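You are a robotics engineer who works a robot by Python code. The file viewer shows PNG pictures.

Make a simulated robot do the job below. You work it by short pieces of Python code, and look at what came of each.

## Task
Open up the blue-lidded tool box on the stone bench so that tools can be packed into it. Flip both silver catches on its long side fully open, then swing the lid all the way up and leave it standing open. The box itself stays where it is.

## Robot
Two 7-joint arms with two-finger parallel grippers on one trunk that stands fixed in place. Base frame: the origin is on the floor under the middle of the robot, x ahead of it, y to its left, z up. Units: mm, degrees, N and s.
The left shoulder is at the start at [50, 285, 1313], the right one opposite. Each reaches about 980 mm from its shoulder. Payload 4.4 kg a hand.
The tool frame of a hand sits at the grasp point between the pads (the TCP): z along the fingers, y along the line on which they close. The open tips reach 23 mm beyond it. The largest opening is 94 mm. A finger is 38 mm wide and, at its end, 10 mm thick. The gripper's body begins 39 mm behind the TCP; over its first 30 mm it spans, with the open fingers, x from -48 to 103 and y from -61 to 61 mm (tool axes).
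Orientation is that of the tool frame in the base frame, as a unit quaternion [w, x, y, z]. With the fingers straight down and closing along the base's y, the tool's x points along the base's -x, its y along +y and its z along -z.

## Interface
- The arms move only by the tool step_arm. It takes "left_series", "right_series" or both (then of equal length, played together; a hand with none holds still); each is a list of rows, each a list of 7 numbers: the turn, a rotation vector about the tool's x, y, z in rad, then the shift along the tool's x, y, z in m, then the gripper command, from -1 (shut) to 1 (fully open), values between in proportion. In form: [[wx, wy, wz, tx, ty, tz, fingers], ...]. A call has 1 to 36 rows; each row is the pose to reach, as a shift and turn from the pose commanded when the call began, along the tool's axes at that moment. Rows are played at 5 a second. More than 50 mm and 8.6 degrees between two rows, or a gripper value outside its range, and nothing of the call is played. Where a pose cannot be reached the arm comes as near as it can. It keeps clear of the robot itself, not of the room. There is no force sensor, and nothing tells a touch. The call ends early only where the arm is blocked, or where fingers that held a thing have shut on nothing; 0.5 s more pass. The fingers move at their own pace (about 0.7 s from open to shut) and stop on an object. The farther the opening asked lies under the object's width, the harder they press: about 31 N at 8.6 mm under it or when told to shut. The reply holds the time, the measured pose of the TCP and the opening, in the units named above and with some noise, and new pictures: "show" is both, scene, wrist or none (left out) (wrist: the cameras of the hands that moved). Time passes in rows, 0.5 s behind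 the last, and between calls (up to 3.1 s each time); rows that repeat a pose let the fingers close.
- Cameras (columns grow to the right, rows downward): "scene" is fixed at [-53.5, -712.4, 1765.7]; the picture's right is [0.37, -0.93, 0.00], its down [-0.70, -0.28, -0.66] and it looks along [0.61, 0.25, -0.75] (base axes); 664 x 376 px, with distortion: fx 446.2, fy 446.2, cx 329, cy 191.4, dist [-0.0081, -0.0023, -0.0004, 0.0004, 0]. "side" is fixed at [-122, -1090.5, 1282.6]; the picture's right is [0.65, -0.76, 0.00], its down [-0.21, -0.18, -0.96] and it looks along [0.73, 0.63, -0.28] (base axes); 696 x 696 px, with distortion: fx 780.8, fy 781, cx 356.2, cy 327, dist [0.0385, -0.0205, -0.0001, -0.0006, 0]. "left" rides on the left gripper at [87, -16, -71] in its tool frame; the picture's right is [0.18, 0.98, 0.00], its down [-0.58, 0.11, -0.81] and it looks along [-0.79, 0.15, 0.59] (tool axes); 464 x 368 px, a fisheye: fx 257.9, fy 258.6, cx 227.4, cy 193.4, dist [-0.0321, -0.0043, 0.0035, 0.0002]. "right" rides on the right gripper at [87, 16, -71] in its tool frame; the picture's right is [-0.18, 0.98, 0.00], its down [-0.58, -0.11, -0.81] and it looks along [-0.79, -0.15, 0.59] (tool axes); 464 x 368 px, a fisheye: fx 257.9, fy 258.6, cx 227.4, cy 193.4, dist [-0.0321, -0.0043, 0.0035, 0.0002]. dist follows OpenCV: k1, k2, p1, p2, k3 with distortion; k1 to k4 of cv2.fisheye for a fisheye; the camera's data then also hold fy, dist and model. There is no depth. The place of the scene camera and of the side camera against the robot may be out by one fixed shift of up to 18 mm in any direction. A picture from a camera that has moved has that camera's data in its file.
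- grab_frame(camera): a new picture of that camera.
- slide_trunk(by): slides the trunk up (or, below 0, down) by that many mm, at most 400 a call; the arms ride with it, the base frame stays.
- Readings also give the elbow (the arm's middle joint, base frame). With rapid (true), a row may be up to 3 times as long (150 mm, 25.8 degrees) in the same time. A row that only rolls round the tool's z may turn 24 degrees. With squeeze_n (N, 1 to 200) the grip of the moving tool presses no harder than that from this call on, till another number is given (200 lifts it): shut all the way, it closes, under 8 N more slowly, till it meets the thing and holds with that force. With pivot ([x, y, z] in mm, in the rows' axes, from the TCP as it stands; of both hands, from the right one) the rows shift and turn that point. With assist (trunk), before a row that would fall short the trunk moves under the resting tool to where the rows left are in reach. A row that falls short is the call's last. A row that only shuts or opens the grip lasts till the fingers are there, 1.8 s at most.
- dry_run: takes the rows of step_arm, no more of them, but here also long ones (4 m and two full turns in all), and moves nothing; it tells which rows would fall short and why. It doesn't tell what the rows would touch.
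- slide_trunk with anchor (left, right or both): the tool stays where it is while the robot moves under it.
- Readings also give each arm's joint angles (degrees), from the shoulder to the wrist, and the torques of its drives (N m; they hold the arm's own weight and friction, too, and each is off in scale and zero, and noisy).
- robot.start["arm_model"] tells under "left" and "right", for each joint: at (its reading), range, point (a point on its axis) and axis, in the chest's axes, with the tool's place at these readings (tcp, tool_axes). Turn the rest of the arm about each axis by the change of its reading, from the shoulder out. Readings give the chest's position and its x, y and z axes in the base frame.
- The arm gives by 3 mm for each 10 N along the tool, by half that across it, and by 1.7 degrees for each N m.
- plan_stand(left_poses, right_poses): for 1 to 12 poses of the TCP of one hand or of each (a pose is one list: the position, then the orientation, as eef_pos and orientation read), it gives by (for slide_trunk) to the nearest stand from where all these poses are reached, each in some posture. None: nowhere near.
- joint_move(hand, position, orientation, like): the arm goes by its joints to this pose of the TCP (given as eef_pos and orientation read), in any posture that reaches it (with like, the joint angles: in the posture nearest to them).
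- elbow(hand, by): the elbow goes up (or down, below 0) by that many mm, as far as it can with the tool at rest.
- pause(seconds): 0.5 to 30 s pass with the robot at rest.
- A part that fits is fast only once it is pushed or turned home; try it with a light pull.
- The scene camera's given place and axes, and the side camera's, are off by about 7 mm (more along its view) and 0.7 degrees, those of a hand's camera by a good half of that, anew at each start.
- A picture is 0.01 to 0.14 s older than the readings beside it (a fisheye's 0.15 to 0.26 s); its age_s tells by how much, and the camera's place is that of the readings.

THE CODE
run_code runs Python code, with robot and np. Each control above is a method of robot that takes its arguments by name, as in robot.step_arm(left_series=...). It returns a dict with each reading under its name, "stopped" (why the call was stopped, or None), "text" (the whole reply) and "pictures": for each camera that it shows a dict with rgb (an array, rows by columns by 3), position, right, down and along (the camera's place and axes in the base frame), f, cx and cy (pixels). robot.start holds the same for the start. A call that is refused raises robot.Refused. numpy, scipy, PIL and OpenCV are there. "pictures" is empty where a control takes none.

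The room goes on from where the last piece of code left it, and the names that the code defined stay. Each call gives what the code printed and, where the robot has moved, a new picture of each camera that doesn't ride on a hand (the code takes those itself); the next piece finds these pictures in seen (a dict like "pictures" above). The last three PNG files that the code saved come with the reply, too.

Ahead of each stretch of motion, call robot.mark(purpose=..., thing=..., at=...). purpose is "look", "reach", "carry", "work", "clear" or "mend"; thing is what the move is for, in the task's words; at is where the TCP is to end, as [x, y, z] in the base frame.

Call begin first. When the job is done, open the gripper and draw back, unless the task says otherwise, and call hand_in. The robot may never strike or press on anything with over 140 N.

Request:
begin()

```text
The code runs in /workdir/runs/start0.
t: 0.0
left_eef_pos: [534.8, -87.3, 1312.2]
left_orientation: [0.001, 0.0, 1.0, 0.0]
left_opening: 94.1
left_joint angles: [101.0, 4.5, -80.9, 84.9, -79.8, 100.7, -97.7]
left_joint torques: [19.15, 1.75, 12.02, -1.75, 0.26, 0.02, 0.0]
left_elbow: [460.6, 297.9, 1396.3]
right_eef_pos: [590.0, -285.0, 1201.8]
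right_orientation: [0.0, 0.002, 1.0, 0.0]
right_opening: 94.0
right_joint angles: [68.2, 43.6, -53.5, 102.8, 78.4, -113.4, 51.9]
right_joint torques: [23.24, 3.09, 11.34, 1.54, -0.36, 0.11, -0.06]
right_elbow: [348.6, -562.1, 1210.2]
trunk travel left (down, up): [-392.0, 171.0]
chest position: [-0.5, 0.4, 1312.3]
chest axes: [[1.0, 0.0, 0.0], [0.0, 1.0, 0.0], [0.0, 0.0, 1.0]]
at 0 s; pictures: scene, side
```

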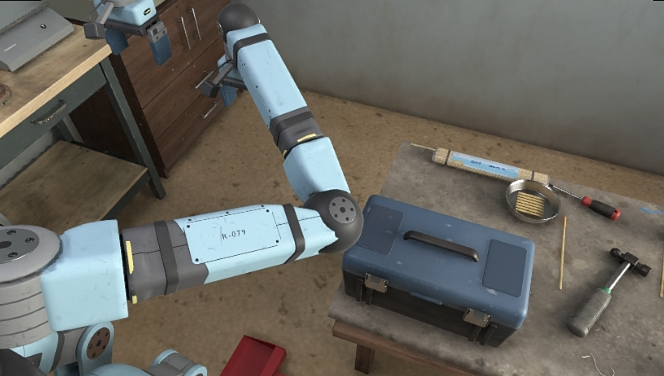

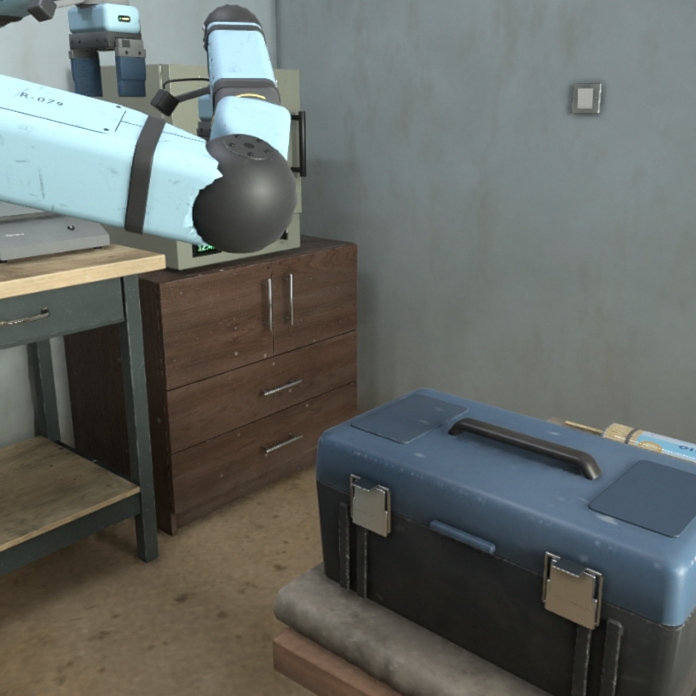

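```python
from PIL import Image
import cv2, json
s=robot.start
print(s.keys())
print(s['text'])
print(json.dumps(s['arm_model'],default=lambda o:o.tolist())[:5000])
for k,p in s['pictures'].items():
    print(k,{a:(b if a!='rgb' else b.shape) for a,b in p.items()})
def crop(p,box,z,name):
    im=Image.fromarray(p['rgb']).crop(box); im=im.resize((im.width*z,im.height*z),Image.BICUBIC); im.save(name)
crop(s['pictures']['scene'],(320,170,560,376),4,'a.png')
crop(s['pictures']['side'],(260,370,696,696),3,'b.png')
```

```text
dict_keys(['stopped', 'text', 't', 'left_eef_pos', 'left_orientation', 'left_opening', 'left_joint angles', 'left_joint torques', 'left_elbow', 'right_eef_pos', 'right_orientation', 'right_opening', 'right_joint angles', 'right_joint torques', 'right_elbow', 'trunk travel left (down, up)', 'chest position', 'chest axes', 'pictures', 'arm_model'])
t: 0.0
left_eef_pos: [534.8, -87.3, 1312.2]
left_orientation: [0.001, 0.0, 1.0, 0.0]
left_opening: 94.1
left_joint angles: [101.0, 4.5, -80.9, 84.9, -79.8, 100.7, -97.7]
left_joint torques: [19.15, 1.75, 12.02, -1.75, 0.26, 0.02, 0.0]
left_elbow: [460.6, 297.9, 1396.3]
right_eef_pos: [590.0, -285.0, 1201.8]
right_orientation: [0.0, 0.002, 1.0, 0.0]
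right_opening: 94.0
right_joint angles: [68.2, 43.6, -53.5, 102.8, 78.4, -113.4, 51.9]
right_joint torques: [23.24, 3.09, 11.34, 1.54, -0.36, 0.11, -0.06]
right_elbow: [348.6, -562.1, 1210.2]
trunk travel left (down, up): [-392.0, 171.0]
chest position: [-0.5, 0.4, 1312.3]
chest axes: [[1.0, 0.0, 0.0], [0.0, 1.0, 0.0], [0.0, 0.0, 1.0]]
{"left": {"at": [101.01, 4.51, -80.89, 84.94, -79.83, 100.71, -97.74], "range": [[-66.0, 170.0], [-23.0, 147.0], [-147.0, 147.0], [2.0, 144.0], [-164.0, 164.0], [-115.0, 115.0], [-172.0, 172.0]], "point": [[50.0, 209.4, 0.0], [50.0, 285.0, 0.0], [173.3, 294.9, 24.0], [461.9, 298.3, 83.4], [498.2, 177.0, 110.8], [534.2, -87.8, 161.5], [534.2, -87.8, 106.5]], "axis": [[0.0, -1.0, 0.0], [-0.1911, 0.0, 0.9816], [-0.9785, -0.0786, -0.1905], [0.2009, -0.1579, -0.9668], [-0.1321, 0.9735, -0.1865], [0.9909, 0.1347, 0.0012], [-0.0013, 0.0004, 1.0]], "slides": [false, false, false, false, false, false, false], "tcp": [534.4, -87.8, -0.5], "tool_axes": [[-1.0, 0.0, -0.0013], [0.0, 1.0, -0.0004], [0.0013, -0.0004, -1.0]]}, "right": {"at": [68.24, 43.59, -53.52, 102.83, 78.4, -113.44, 51.86], "range": [[-66.0, 170.0], [-23.0, 147.0], [-147.0, 147.0], [2.0, 144.0], [-164.0, 164.0], [-115.0, 115.0], [-172.0, 172.0]], "point": [[50.0, -209.4, 0.0], [50.0, -285.0, 0.0], [134.7, -371.9, -33.8], [347.2, -563.0, -105.9], [436.2, -481.5, -58.7], [590.6, -285.4, 49.5], [590.6, -285.4, -5.5]], "axis": [[0.0, -1.0, 0.0], [-0.3708, 0.0, -0.9287], [0.6726, -0.6895, -0.2685], [-0.0826, -0.4306, 0.8988], [0.5676, 0.721, 0.3975], [0.7858, -0.6185, -0.0004], [-0.0004, 0.0001, -1.0]], "slides": [false, false, false, false, false, false, false], "tcp": [590.6, -285.4, -112.5], "tool_axes": [[-1.0, 0.0011, 0.0004], [0.0011, 1.0, 0.0001], [-0.0004, 0.0001, -1.0]]}}
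scene {'position': array([ -53.5, -712.4, 1765.7]), 'right': array([ 0.3743, -0.9273,  0.    ]), 'down': array([-0.6988, -0.282 , -0.6574]), 'along': array([ 0.6096,  0.246 , -0.7536]), 'f': 446.2, 'cx': 329.0, 'cy': 191.4, 'fy': 446.2, 'dist': array([-0.0081, -0.0023, -0.0004,  0.0004,  0.    ]), 'model': 'radial', 'age_s': 0.034, 'rgb': (376, 664, 3)}
right {'position': array([ 503.8, -268.9, 1271.6]), 'right': array([ 1.837e-01,  9.830e-01, -3.000e-04]), 'down': array([ 0.583 , -0.1087,  0.8051]), 'along': array([ 0.7914, -0.1481, -0.5931]), 'f': 257.9, 'cx': 227.4, 'cy': 193.4, 'fy': 258.6, 'dist': array([-0.0321, -0.0043,  0.0035,  0.0002]), 'model': 'fisheye', 'age_s': 0.212, 'rgb': (368, 464, 3)}
left {'position': array([ 446.7, -103.7, 1383.7]), 'right': array([-0.1841,  0.9829, -0.0018]), 'down': array([0.5792, 0.11  , 0.8077]), 'along': array([ 0.7941,  0.1477, -0.5895]), 'f': 257.9, 'cx': 227.4, 'cy': 193.4, 'fy': 258.6, 'dist': array([-0.0321, -0.0043,  0.0035,  0.0002]), 'model': 'fisheye', 'age_s': 0.214, 'rgb': (368, 464, 3)}
side {'position': array([ -122. , -1090.5,  1282.6]), 'right': array([ 0.6516, -0.7586,  0.    ]), 'down': array([-0.2122, -0.1822, -0.9601]), 'along': array([ 0.7283,  0.6256, -0.2797]), 'f': 780.8, 'cx': 356.2, 'cy': 327.0, 'fy': 781.0, 'dist': array([ 0.0385, -0.0205, -0.0001, -0.0006,  0.    ]), 'model': 'radial', 'age_s': 0.044, 'rgb': (696, 696, 3)}
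at 0 s; pictures: a.png, b.png
```

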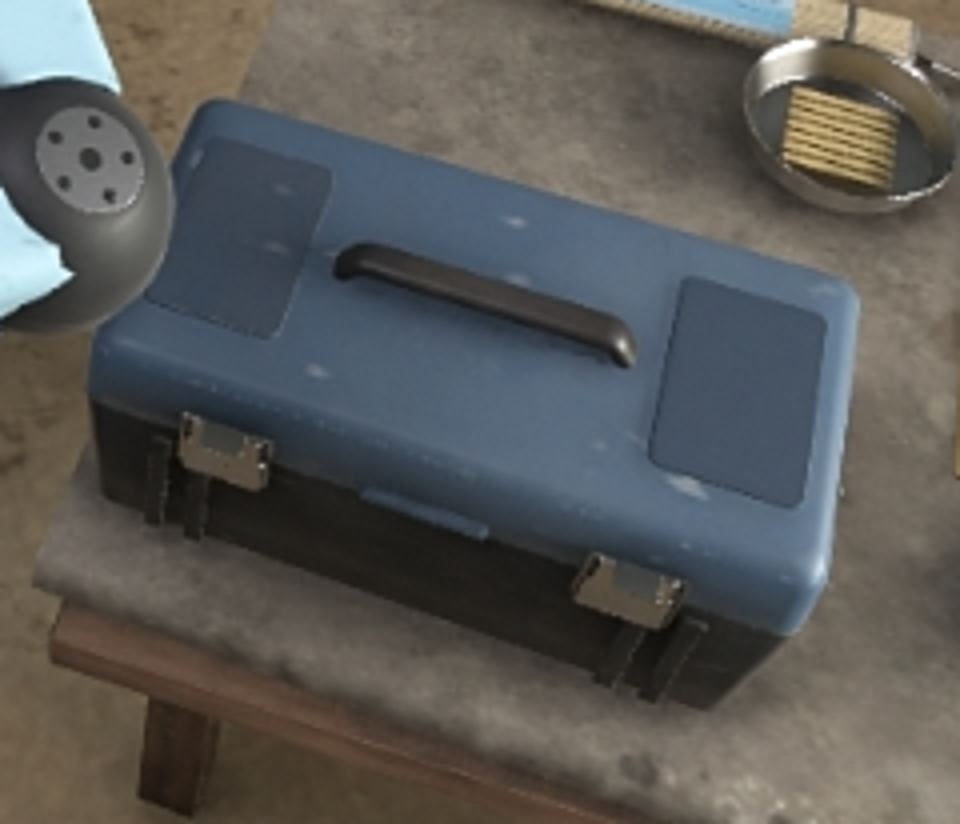

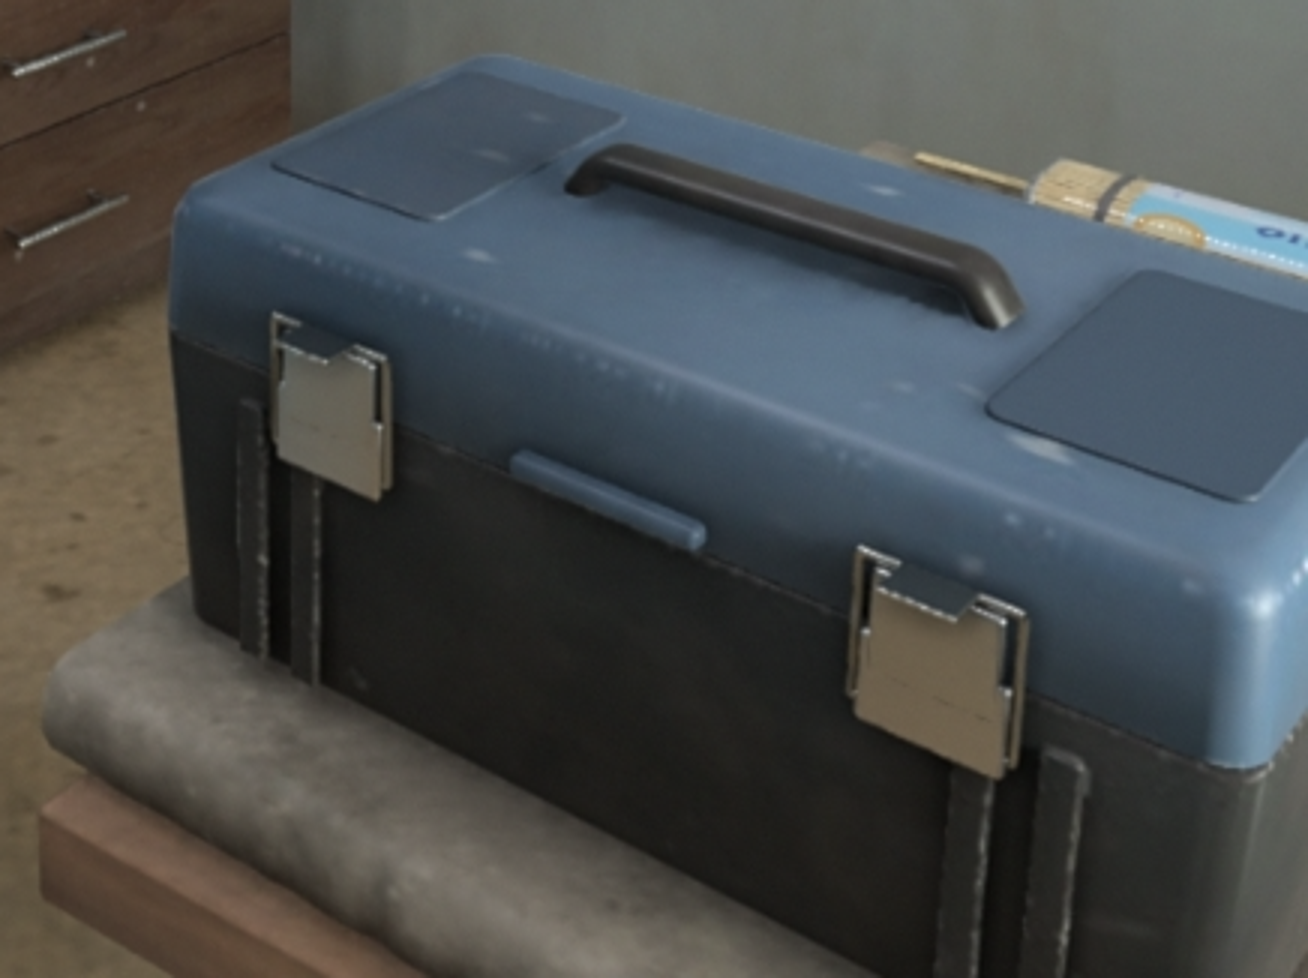

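```python
def avg(cam,n=6):
    ps=[robot.grab_frame(camera=cam)['pictures'][cam] for i in range(n)]
    p=dict(ps[-1]); p['rgb']=np.clip(np.mean([q['rgb'].astype(float) for q in ps],0),0,255).astype(np.uint8); return p
S0=avg('scene'); D0=avg('side')
def crop(p,box,z,name=None,g=1.0):
    a=p['rgb']
    if g!=1: a=(255*(a/255.)**g).astype(np.uint8)
    im=Image.fromarray(a).crop(box); im=im.resize((int(im.width*z),int(im.height*z)),Image.BICUBIC)
    if name: im.save(name)
    return im
crop(D0,(330,460,420,550),10,'a.png',0.7)
crop(D0,(525,540,625,640),10,'b.png',0.7)
a=crop(S0,(355,262,400,307),14,None,0.7); b=crop(S0,(455,297,500,342),14,None,0.7)
im=Image.new('RGB',(1260,630)); im.paste(a,(0,0)); im.paste(b,(630,0)); im.save('c.png')
```

```text
at 0 s; pictures: a.png, b.png, c.png
```

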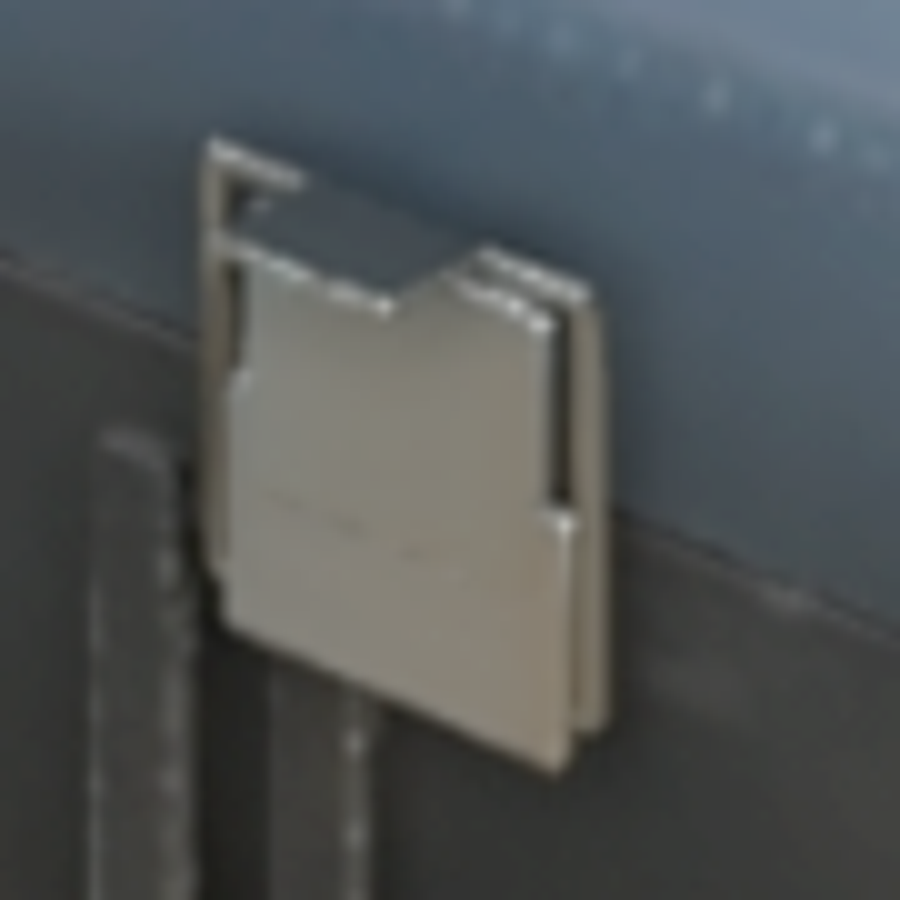

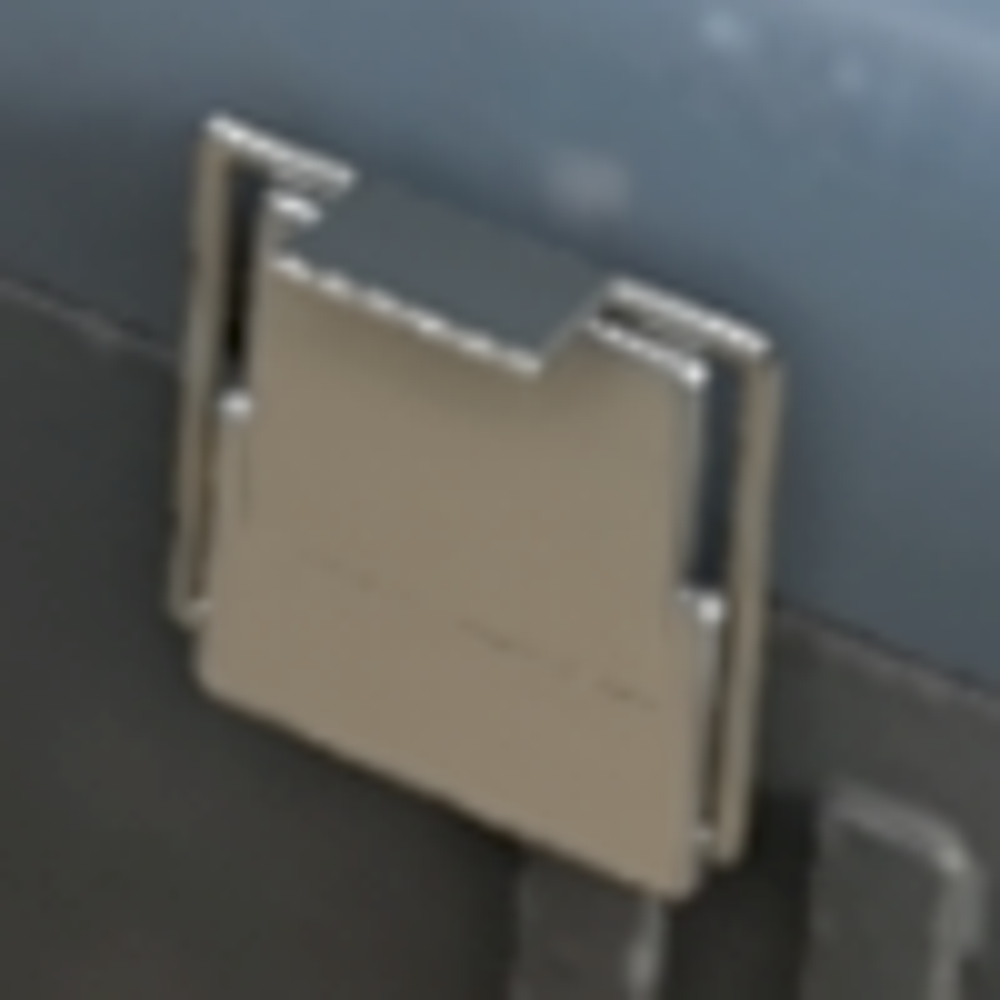

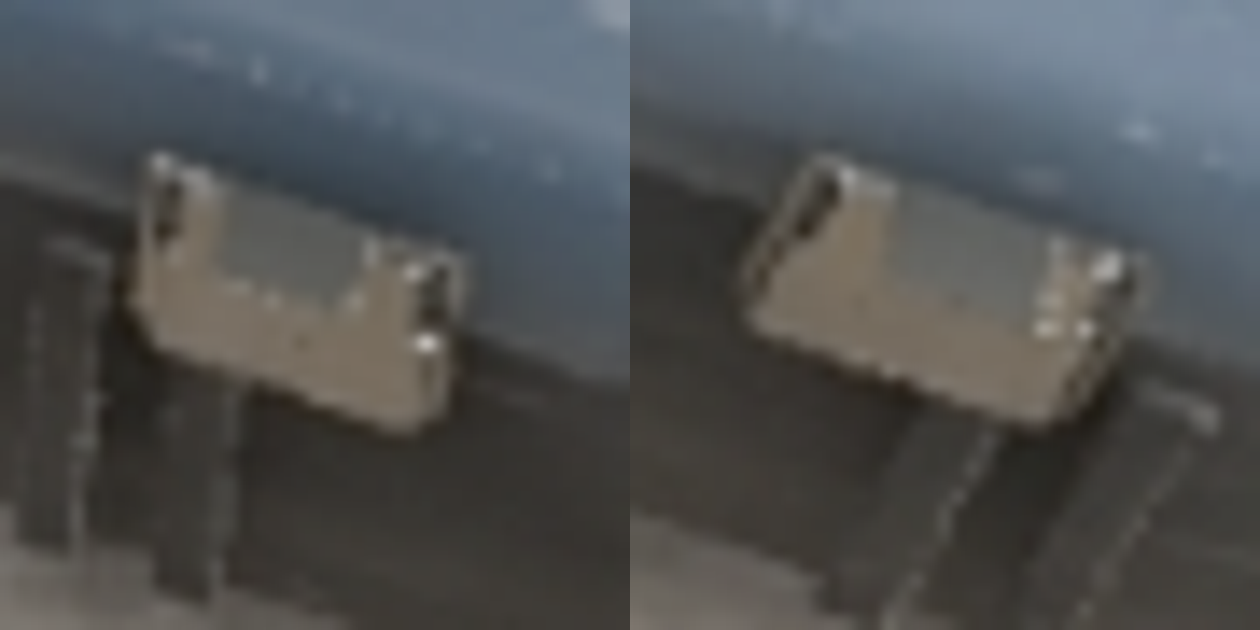

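```python
from scipy.spatial.transform import Rotation as Rot
np.set_printoptions(precision=2,suppress=True,linewidth=160)
def Kof(p): return np.array([[p['f'],0,p['cx']],[0,p['fy'],p['cy']],[0,0,1.]])
def Rof(p):
    M=np.stack([p['right'],p['down'],p['along']],1); u,_,v=np.linalg.svd(M); return u@v
def ray(p,uv):
    uv=np.array(uv,float).reshape(-1,1,2)
    if p['model']=='fisheye': n=cv2.fisheye.undistortPoints(uv,Kof(p),np.array(p['dist']))
    else: n=cv2.undistortPoints(uv,Kof(p),np.array(p['dist']))
    d=Rof(p)@np.r_[n[0,0],1]; return np.array(p['position']),d/np.linalg.norm(d)
def proj(p,X):
    X=np.array(X,float).reshape(-1,3); c=(X-p['position'])@Rof(p)
    if p['model']=='fisheye': uv,_=cv2.fisheye.projectPoints(c.reshape(-1,1,3),np.zeros(3),np.zeros(3),Kof(p),np.array(p['dist']))
    else: uv,_=cv2.projectPoints(c,np.zeros(3),np.zeros(3),Kof(p),np.array(p['dist']))
    return uv.reshape(-1,2)
def tri(*obs):
    A=np.zeros((3,3));b=np.zeros(3);rs=[ray(p,uv) for p,uv in obs]
    for o,d in rs:
        M=np.eye(3)-np.outer(d,d);A+=M;b+=M@o
    X=np.linalg.solve(A,b)
    return X,[float(np.round(np.linalg.norm(np.cross(X-o,d)),1)) for o,d in rs]
def px(box,z,u,v): return (box[0]+(u+.5)/z-.5, box[1]+(v+.5)/z-.5)
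sa=lambda u,v:px((320,170),4,u,v); sb=lambda u,v:px((260,370),3,u,v)
d1=lambda u,v:px((330,460),10,u,v); d2=lambda u,v:px((525,540),10,u,v)
s1=lambda u,v:px((355,262),14,u,v); s2=lambda u,v:px((455,297),14,u-630,v)
pairs={
'A loop TL':(s1(158,160),d1(215,148)),'A loop TR':(s1(462,255),d1(595,300)),
'A tab FL':(s1(215,272),d1(222,240)),'A tab FR':(s1(345,312),d1(388,305)),
'A plate BL':(s1(150,345),d1(225,625)),'A plate BR':(s1(412,437),d1(560,778)),
'A shoulder R':(s1(427,343),d1(563,520)),'A lever TR':(s1(415,270),d1(543,322)),
'B loop TL':(s2(825,158),d2(215,125)),'B loop TR':(s2(1150,260),d2(775,352)),
'B tab FL':(s2(880,280),d2(272,260)),'B tab FR':(s2(1040,330),d2(535,368)),
'B plate BL':(s2(750,325),d2(200,685)),'B plate BR':(s2(1045,430),d2(685,902)),
'B lever TR':(s2(1105,266),d2(693,372)),
'panelR FL':(sa(648,462),sb(980,410)),'panelR FR':(sa(800,508),sb(1250,505)),'panelR BL':(sa(685,274),sb(1143,266)),
'panelL FR':(sa(272,340),sb(437,221)),'panelL BR':(sa(335,168),sb(632,117)),'panelL FL':(sa(143,298),sb(266,165)),'panelL BL':(sa(208,137),sb(470,68)),
'lip L':(sa(362,493),sb(513,460)),'lip R':(sa(487,533),sb(700,535)),
'handle R foot':(sa(625,366),sb(997,327)),'handle L foot':(sa(342,280),sb(580,195)),
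'rib1 bot':(sa(158,525),sb(260,657)),'rib2 bot':(sa(197,540),sb(313,685)),'rib4 top':(sa(705,626),sb(1083,762)),
'seam FR':(sa(785,636),sb(1240,770)),
}
P={}
for k,(a,b) in pairs.items():
    P[k],e=tri((S0,a),(D0,b)); print(k,P[k],e)
```

```text
A loop TL [ 452.29 -593.75  898.58] [3.1, 3.1]
A loop TR [ 455.13 -643.32  896.64] [3.1, 3.1]
A tab FL [ 436.3  -608.61  899.11] [3.1, 3.1]
A tab FR [ 437.89 -629.62  898.18] [3.0, 3.0]
A plate BL [ 451.   -596.35  843.14] [3.3, 3.3]
A plate BR [ 452.18 -641.55  841.68] [3.0, 3.0]
A shoulder R [ 452.8  -641.01  871.36] [2.9, 2.9]
A lever TR [ 452.9  -637.36  892.59] [2.4, 2.4]
B loop TL [ 454.65 -820.94  897.17] [2.9, 2.9]
B loop TR [ 459.41 -870.15  893.06] [2.1, 2.1]
B tab FL [ 439.84 -833.1   895.6 ] [1.9, 1.9]
B tab FR [ 441.33 -856.63  894.59] [1.9, 1.9]
B plate BL [ 455.51 -822.75  840.03] [2.6, 2.6]
B plate BR [ 455.38 -868.72  840.21] [2.4, 2.4]
B lever TR [ 457.55 -864.35  889.68] [2.5, 2.5]
panelR FL [ 500.22 -834.04  927.41] [1.8, 1.8]
panelR FR [ 504.98 -912.48  924.19] [1.5, 1.5]
panelR BL [ 629.47 -833.34  927.85] [2.0, 2.0]
panelL FR [ 499.05 -628.33  927.88] [1.3, 1.3]
panelL BR [ 630.02 -627.1   927.29] [1.8, 1.8]
panelL FL [ 495.53 -552.08  930.03] [3.1, 3.1]
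panelL BL [ 623.31 -550.27  930.26] [0.5, 0.5]
lip L [ 452.61 -697.8   879.74] [2.8, 2.8]
lip R [ 455.53 -766.98  878.54] [2.6, 2.6]
handle R foot [ 557.08 -813.13  925.68] [1.2, 1.2]
handle L foot [ 553.35 -653.27  926.91] [1.4, 1.4]
rib1 bot [ 455.9  -584.09  752.52] [3.8, 3.8]
rib2 bot [ 455.85 -609.85  752.14] [3.5, 3.5]
rib4 top [ 460.23 -889.62  853.75] [2.0, 2.0]
seam FR [ 464.28 -928.55  867.38] [0.0, 0.0]
at 0 s; pictures: none, as the robot has not moved
```

```python
R0=avg('right',3); L0=avg('left',3)
a=crop(R0,(0,0,464,368),1.5); b=crop(L0,(0,0,464,368),1.5)
im=Image.new('RGB',(a.width*2,a.height)); im.paste(a,(0,0)); im.paste(b,(a.width,0)); im.save('a.png')
crop(D0,(0,0,240,150),5,'b.png',0.7)
crop(S0,(70,0,280,130),6,'c.png',0.7)
```

```text
at 0 s; pictures: a.png, b.png, c.png
```

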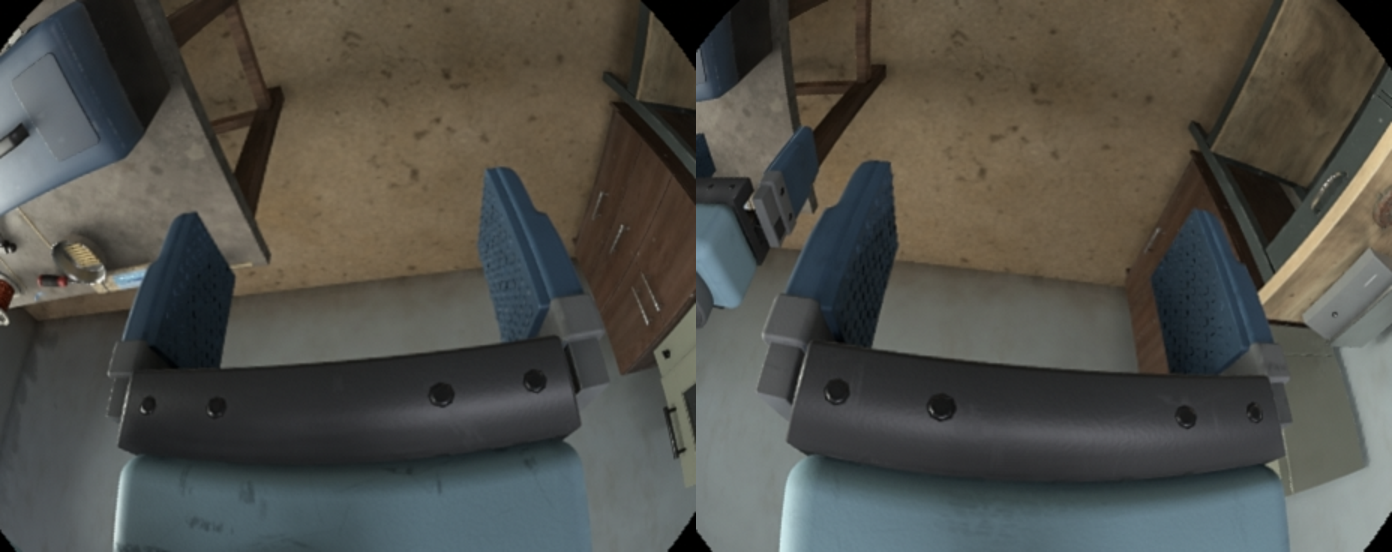

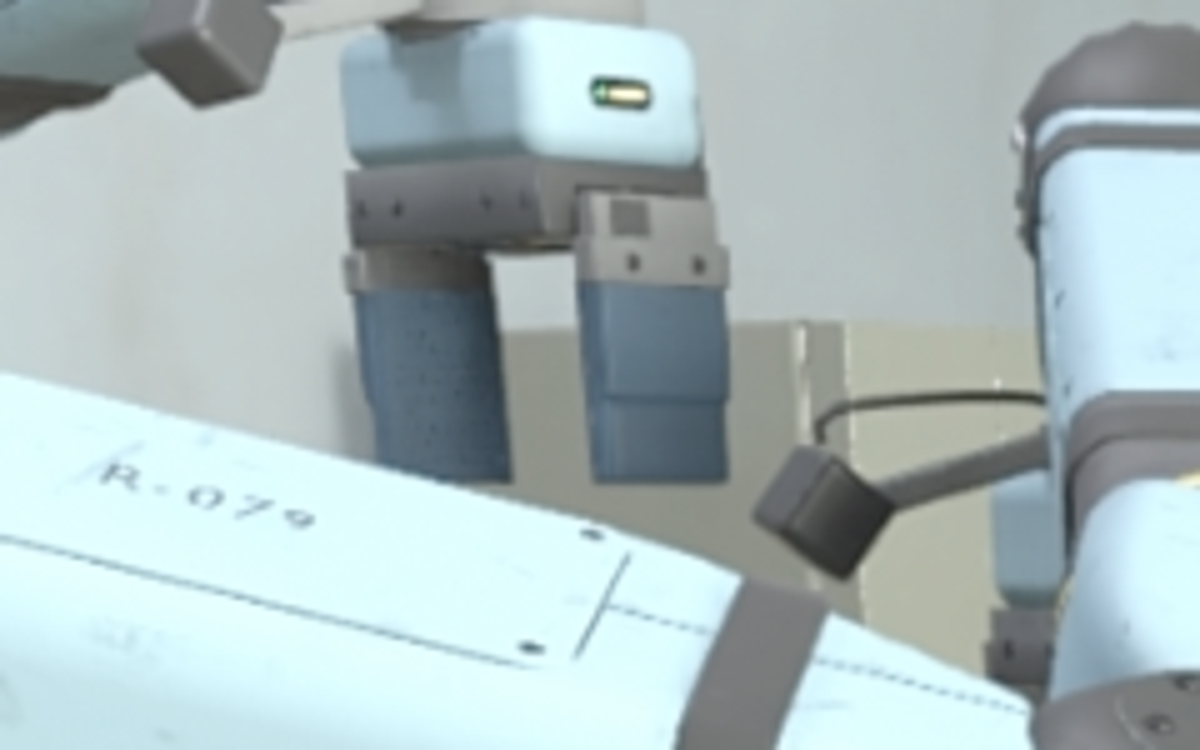

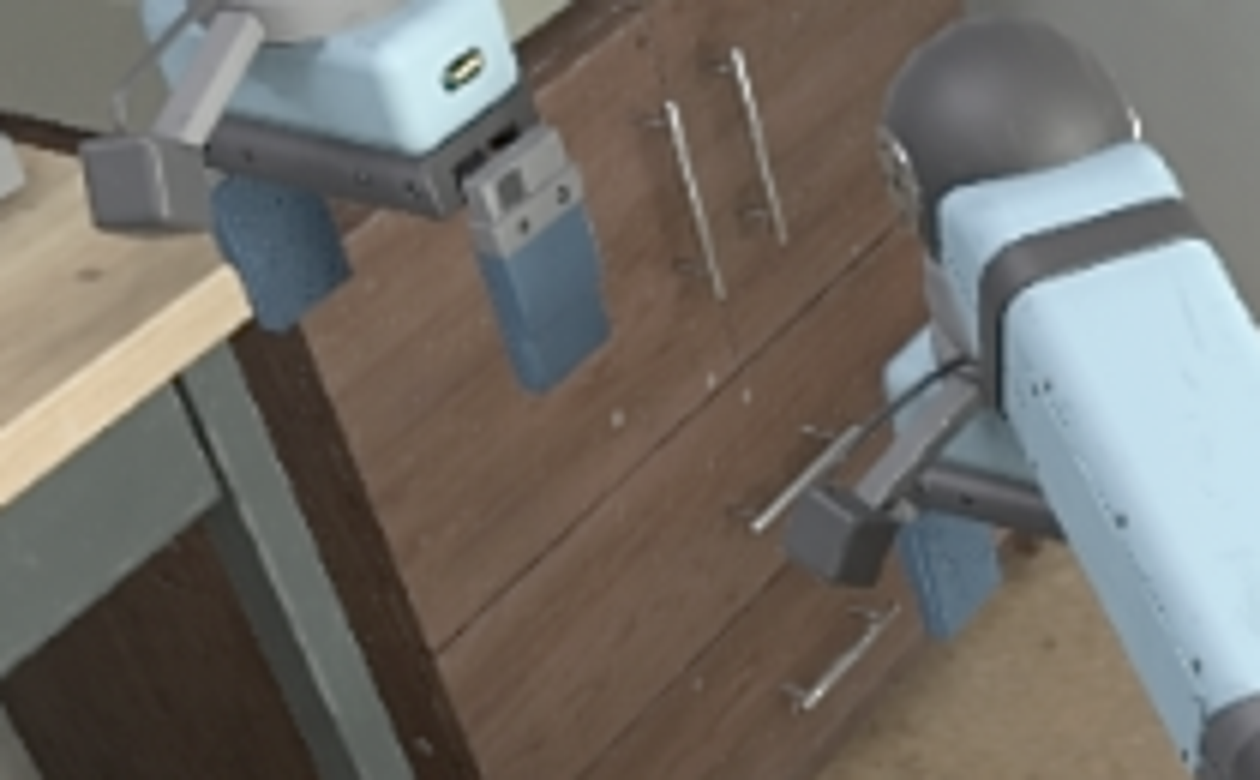

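```python
from PIL import ImageDraw
def q2R(q): return Rot.from_quat([q[1],q[2],q[3],q[0]]).as_matrix()
def R2q(R): q=Rot.from_matrix(R).as_quat(); return [q[3],q[0],q[1],q[2]]
def finger_lines(pos,R,op):
    L=[]
    for sgn in(-1,1):
        y0=sgn*op/2;y1=sgn*(op/2+10)
        L.append([(-19,y0,23),(19,y0,23),(19,y1,23),(-19,y1,23),(-19,y0,23)])
        for x in(-19,19): L.append([(x,y0,23),(x,y0,0),(x,y0,-23)])
    return [np.array(l)@R.T+pos for l in L]
def overlay(p,box,z,lines,name=None,g=0.7,col=(255,0,0),rot=False):
    im=crop(p,box,z,None,g); d=ImageDraw.Draw(im)
    for l in lines:
        uv=(proj(p,l)-np.array(box[:2])+.5)*z-.5
        if len(uv)==1: d.ellipse([uv[0,0]-3,uv[0,1]-3,uv[0,0]+3,uv[0,1]+3],outline=col)
        else: d.line([tuple(a) for a in uv],fill=col,width=1)
    if rot: im=im.rotate(180)
    if name: im.save(name)
    return im
FL=finger_lines(np.array(s['left_eef_pos']),q2R(s['left_orientation']),94)
FR=finger_lines(np.array(s['right_eef_pos']),q2R(s['right_orientation']),94)
overlay(R0,(0,0,464,368),3,FR+[[P[k]] for k in P if 'panelL' in k or 'handle L' in k],'a.png')
overlay(D0,(0,0,240,150),5,FL+FR,'b.png')
overlay(S0,(70,0,280,130),6,FL+FR,'c.png')
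```

```text
at 0 s; pictures: a.png, b.png, c.png
```

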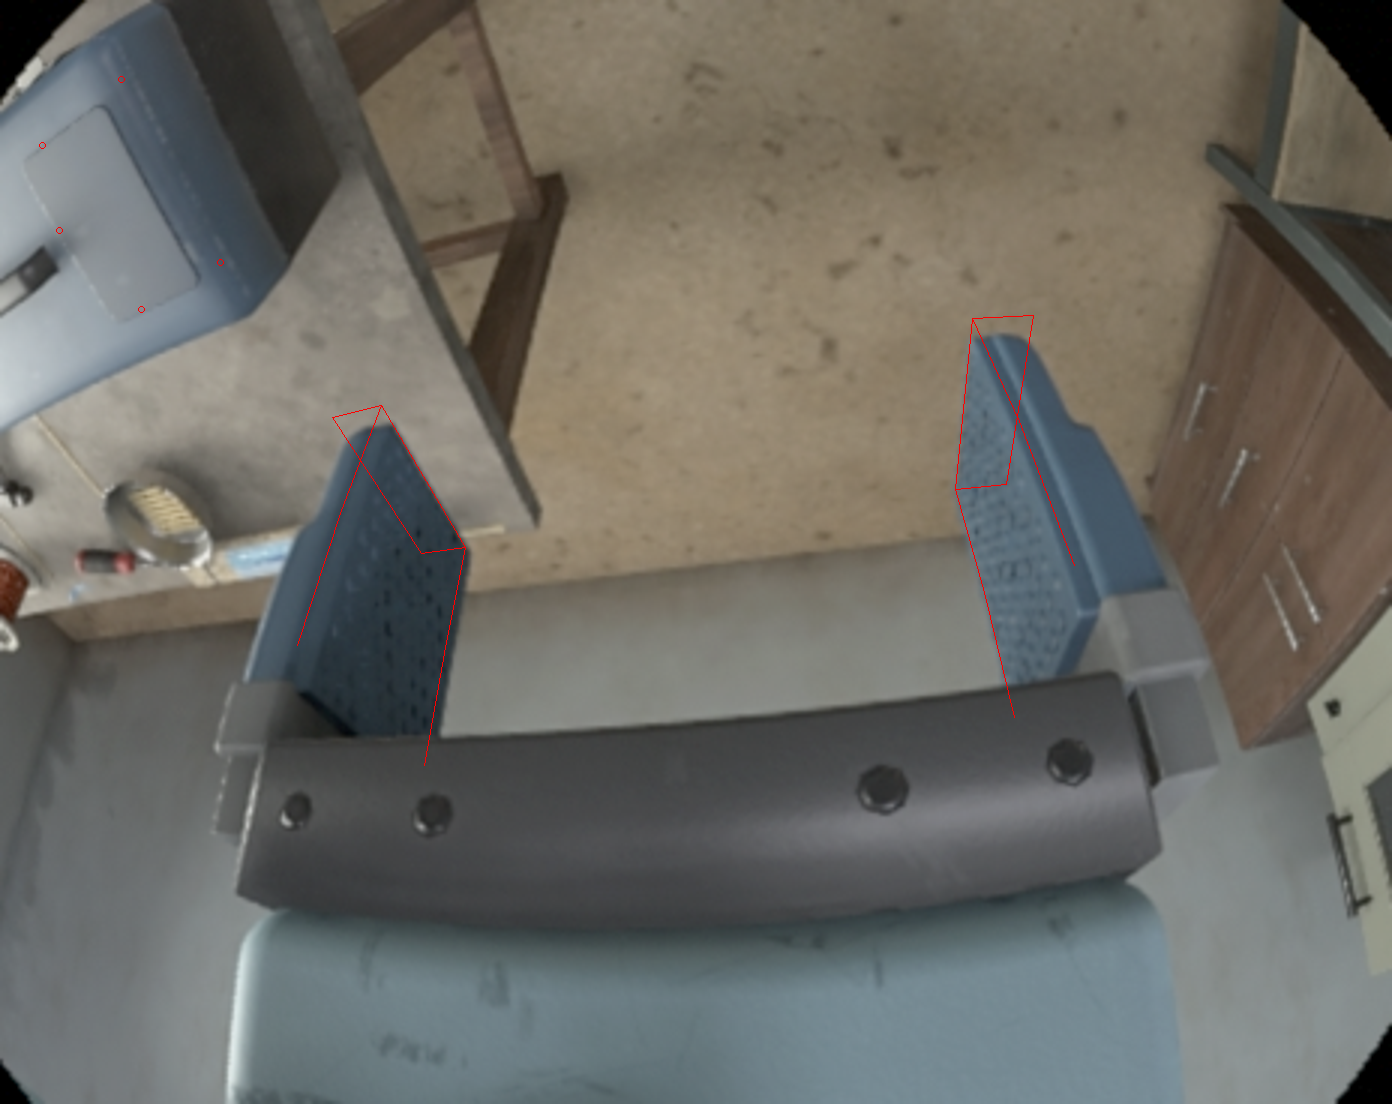

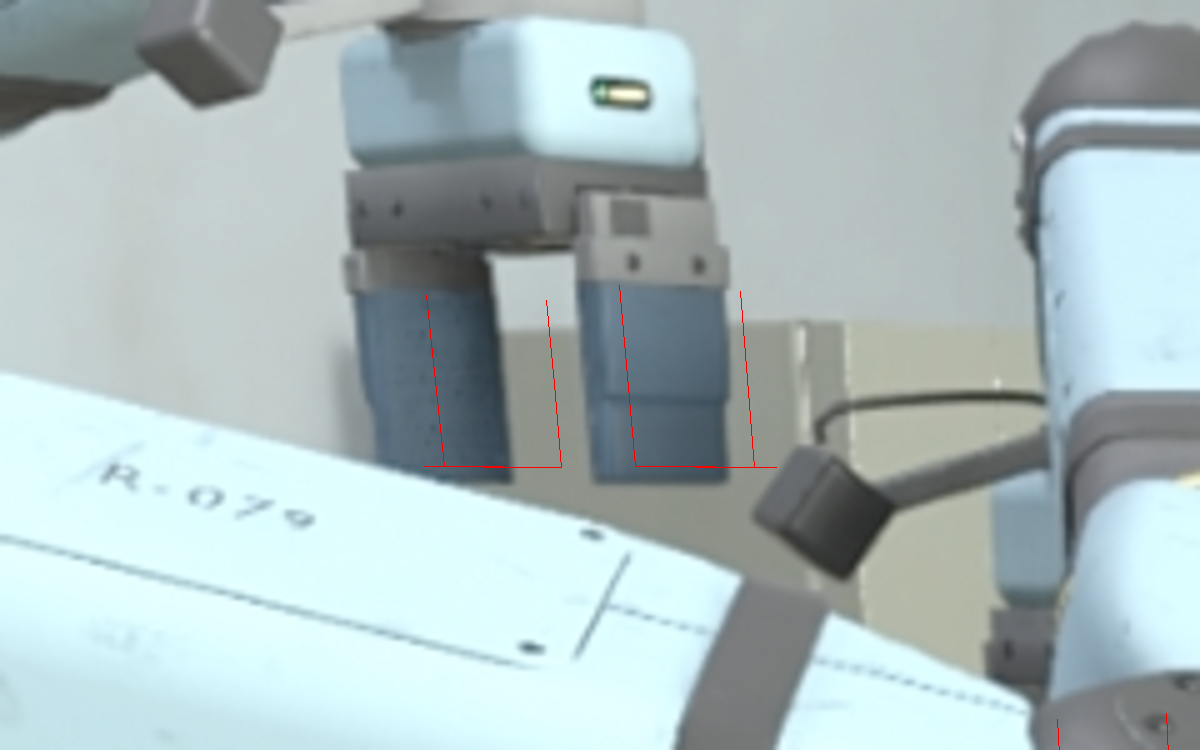

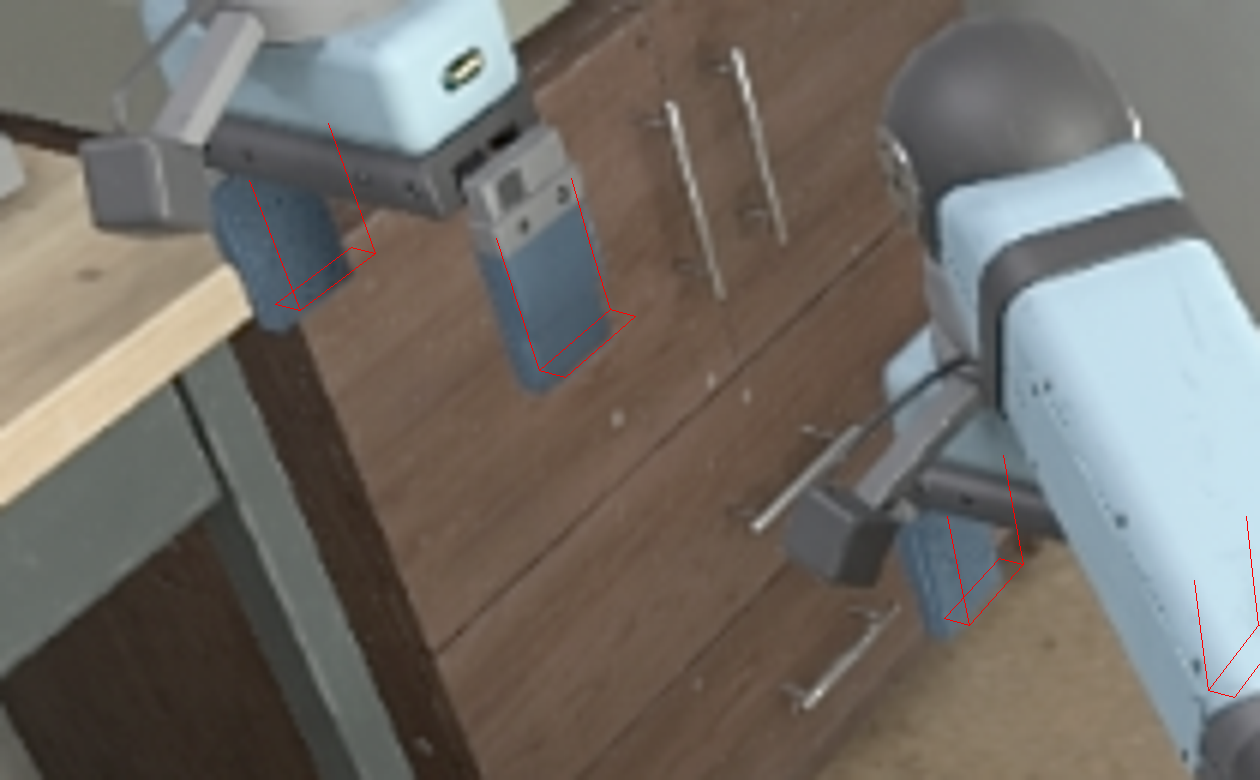

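```python
from scipy.spatial.transform import Slerp
from scipy.interpolate import CubicSpline
def Rp(p,yaw=0.):
    p=np.radians(p); R=np.array([[-np.sin(p),0,np.cos(p)],[0,1,0],[-np.cos(p),0,-np.sin(p)]])
    return Rot.from_euler('z',yaw,degrees=True).as_matrix()@R
rd=[robot.grab_frame(camera='right') for i in range(8)]
print([r['right_eef_pos'] for r in rd if 'right_eef_pos' in r], rd[0].keys())
print([r['right_orientation'] for r in rd if 'right_eef_pos' in r])
print([r['right_joint torques'] for r in rd if 'right_eef_pos' in r])
print([r['pictures']['right']['position'] for r in rd])
def pose7(p,R): return list(map(float,p))+list(map(float,R2q(R)))
poses=[pose7((420,-619,900),Rp(45)),pose7((420,-845,900),Rp(45)),pose7((400,-619,820),Rp(15)),pose7((400,-845,820),Rp(15)),pose7((430,-732,885),Rp(55)),pose7((520,-732,1060),Rp(55)),pose7((700,-732,1090),Rp(65))]
print(robot.plan_stand(right_poses=poses))
for pt in (55,65,75,85):
    print(pt,robot.plan_stand(right_poses=[pose7((720,-732,1085),Rp(pt))]))
```

```text
[] dict_keys(['stopped', 'text', 'taken', 'pictures'])
[]
[]
[array([ 503.8, -268.9, 1271.6]), array([ 503.8, -268.9, 1271.6]), array([ 503.8, -268.9, 1271.6]), array([ 503.8, -268.9, 1271.6]), array([ 503.8, -268.9, 1271.6]), array([ 503.8, -268.9, 1271.6]), array([ 503.8, -268.9, 1271.6]), array([ 503.8, -268.9, 1271.6])]
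{'stopped': None, 'text': 'by: -200.0', 'by': -200.0, 'pictures': {}}
55 {'stopped': None, 'text': 'by: 0.0', 'by': 0.0, 'pictures': {}}
65 {'stopped': None, 'text': 'by: 0.0', 'by': 0.0, 'pictures': {}}
75 {'stopped': None, 'text': 'by: 0.0', 'by': 0.0, 'pictures': {}}
85 {'stopped': None, 'text': 'by: None', 'by': None, 'pictures': {}}
at 0 s; pictures: scene, side
```

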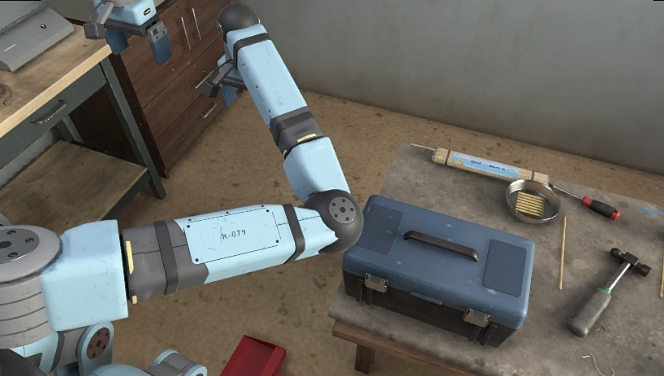

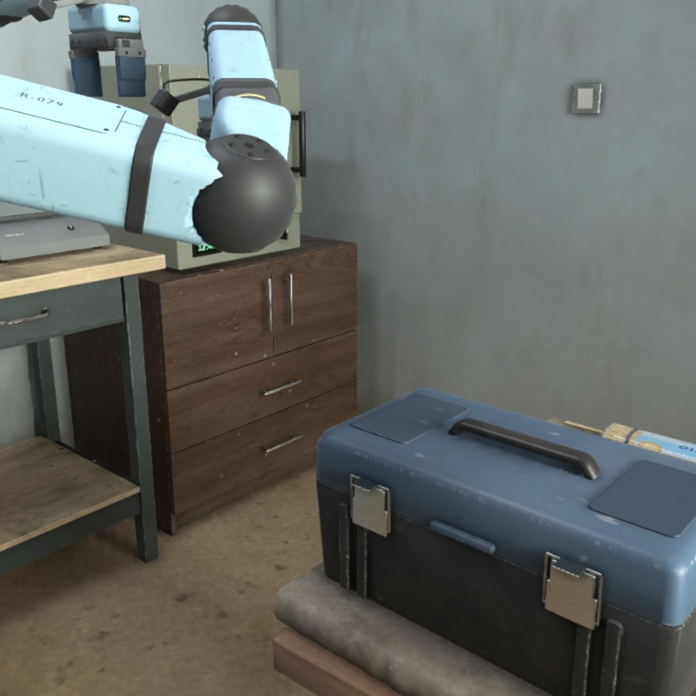

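```python
for y in(-619,-845):
  for pos,pt in [((420,y,900),60),((420,y,900),45),((420,y,900),30),((390,y,850),45),((390,y,850),30),((390,y,850),15),((400,y,820),45),((400,y,820),30),((400,y,820),15),((400,y,820),0)]:
    print(pos,pt,robot.plan_stand(right_poses=[pose7(pos,Rp(pt))])['by'])
CMD={'p':np.array([590.0,-285.0,1201.0]),'R':Rp(90),'g':1.0}
def rows_for(poses):
    rows=[]
    for p,R,g in poses:
        w=Rot.from_matrix(CMD['R'].T@R).as_rotvec(); t=CMD['R'].T@(np.array(p)-CMD['p'])/1000
        rows.append([*map(float,w),*map(float,t),float(g)])
    return rows
def gof(op): return op/47.-1
r=robot.dry_run(right_series=rows_for([((400,-540,1020),Rp(65),0),((420,-619,900),Rp(45),0),((385,-619,850),Rp(35),0),((400,-619,820),Rp(25),0),((370,-732,880),Rp(45),0),((420,-845,900),Rp(45),0),((385,-845,850),Rp(35),0),((400,-845,820),Rp(25),0)]))
print(r)
```

```text
(420, -619, 900) 60 0.0
(420, -619, 900) 45 0.0
(420, -619, 900) 30 0.0
(390, -619, 850) 45 0.0
(390, -619, 850) 30 0.0
(390, -619, 850) 15 0.0
(400, -619, 820) 45 0.0
(400, -619, 820) 30 0.0
(400, -619, 820) 15 0.0
(400, -619, 820) 0 0.0
(420, -845, 900) 60 -100.0
(420, -845, 900) 45 -100.0
(420, -845, 900) 30 -100.0
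(390, -845, 850) 45 -100.0
(390, -845, 850) 30 -100.0
(390, -845, 850) 15 -200.0
(400, -845, 820) 45 -200.0
(400, -845, 820) 30 -200.0
(400, -845, 820) 15 -200.0
(400, -845, 820) 0 -200.0
{'stopped': None, 'text': 'right hand would fall short: row 5, 6, 7, 8 (row 5: joint 3, 7 at its end (1 is at the shoulder); short by 12.0 mm and 2.0 degrees; another posture of the arm reaches the last pose; with assist the robot looks for a place from which the rows are in reach)', 'right hand would fall short': 'row 5, 6, 7, 8 (row 5: joint 3, 7 at its end (1 is at the shoulder); short by 12.0 mm and 2.0 degrees; another posture of the arm reaches the last pose; with assist the robot looks for a place from which the rows are in reach)', 'pictures': {}}
at 0 s; pictures: scene, side
```

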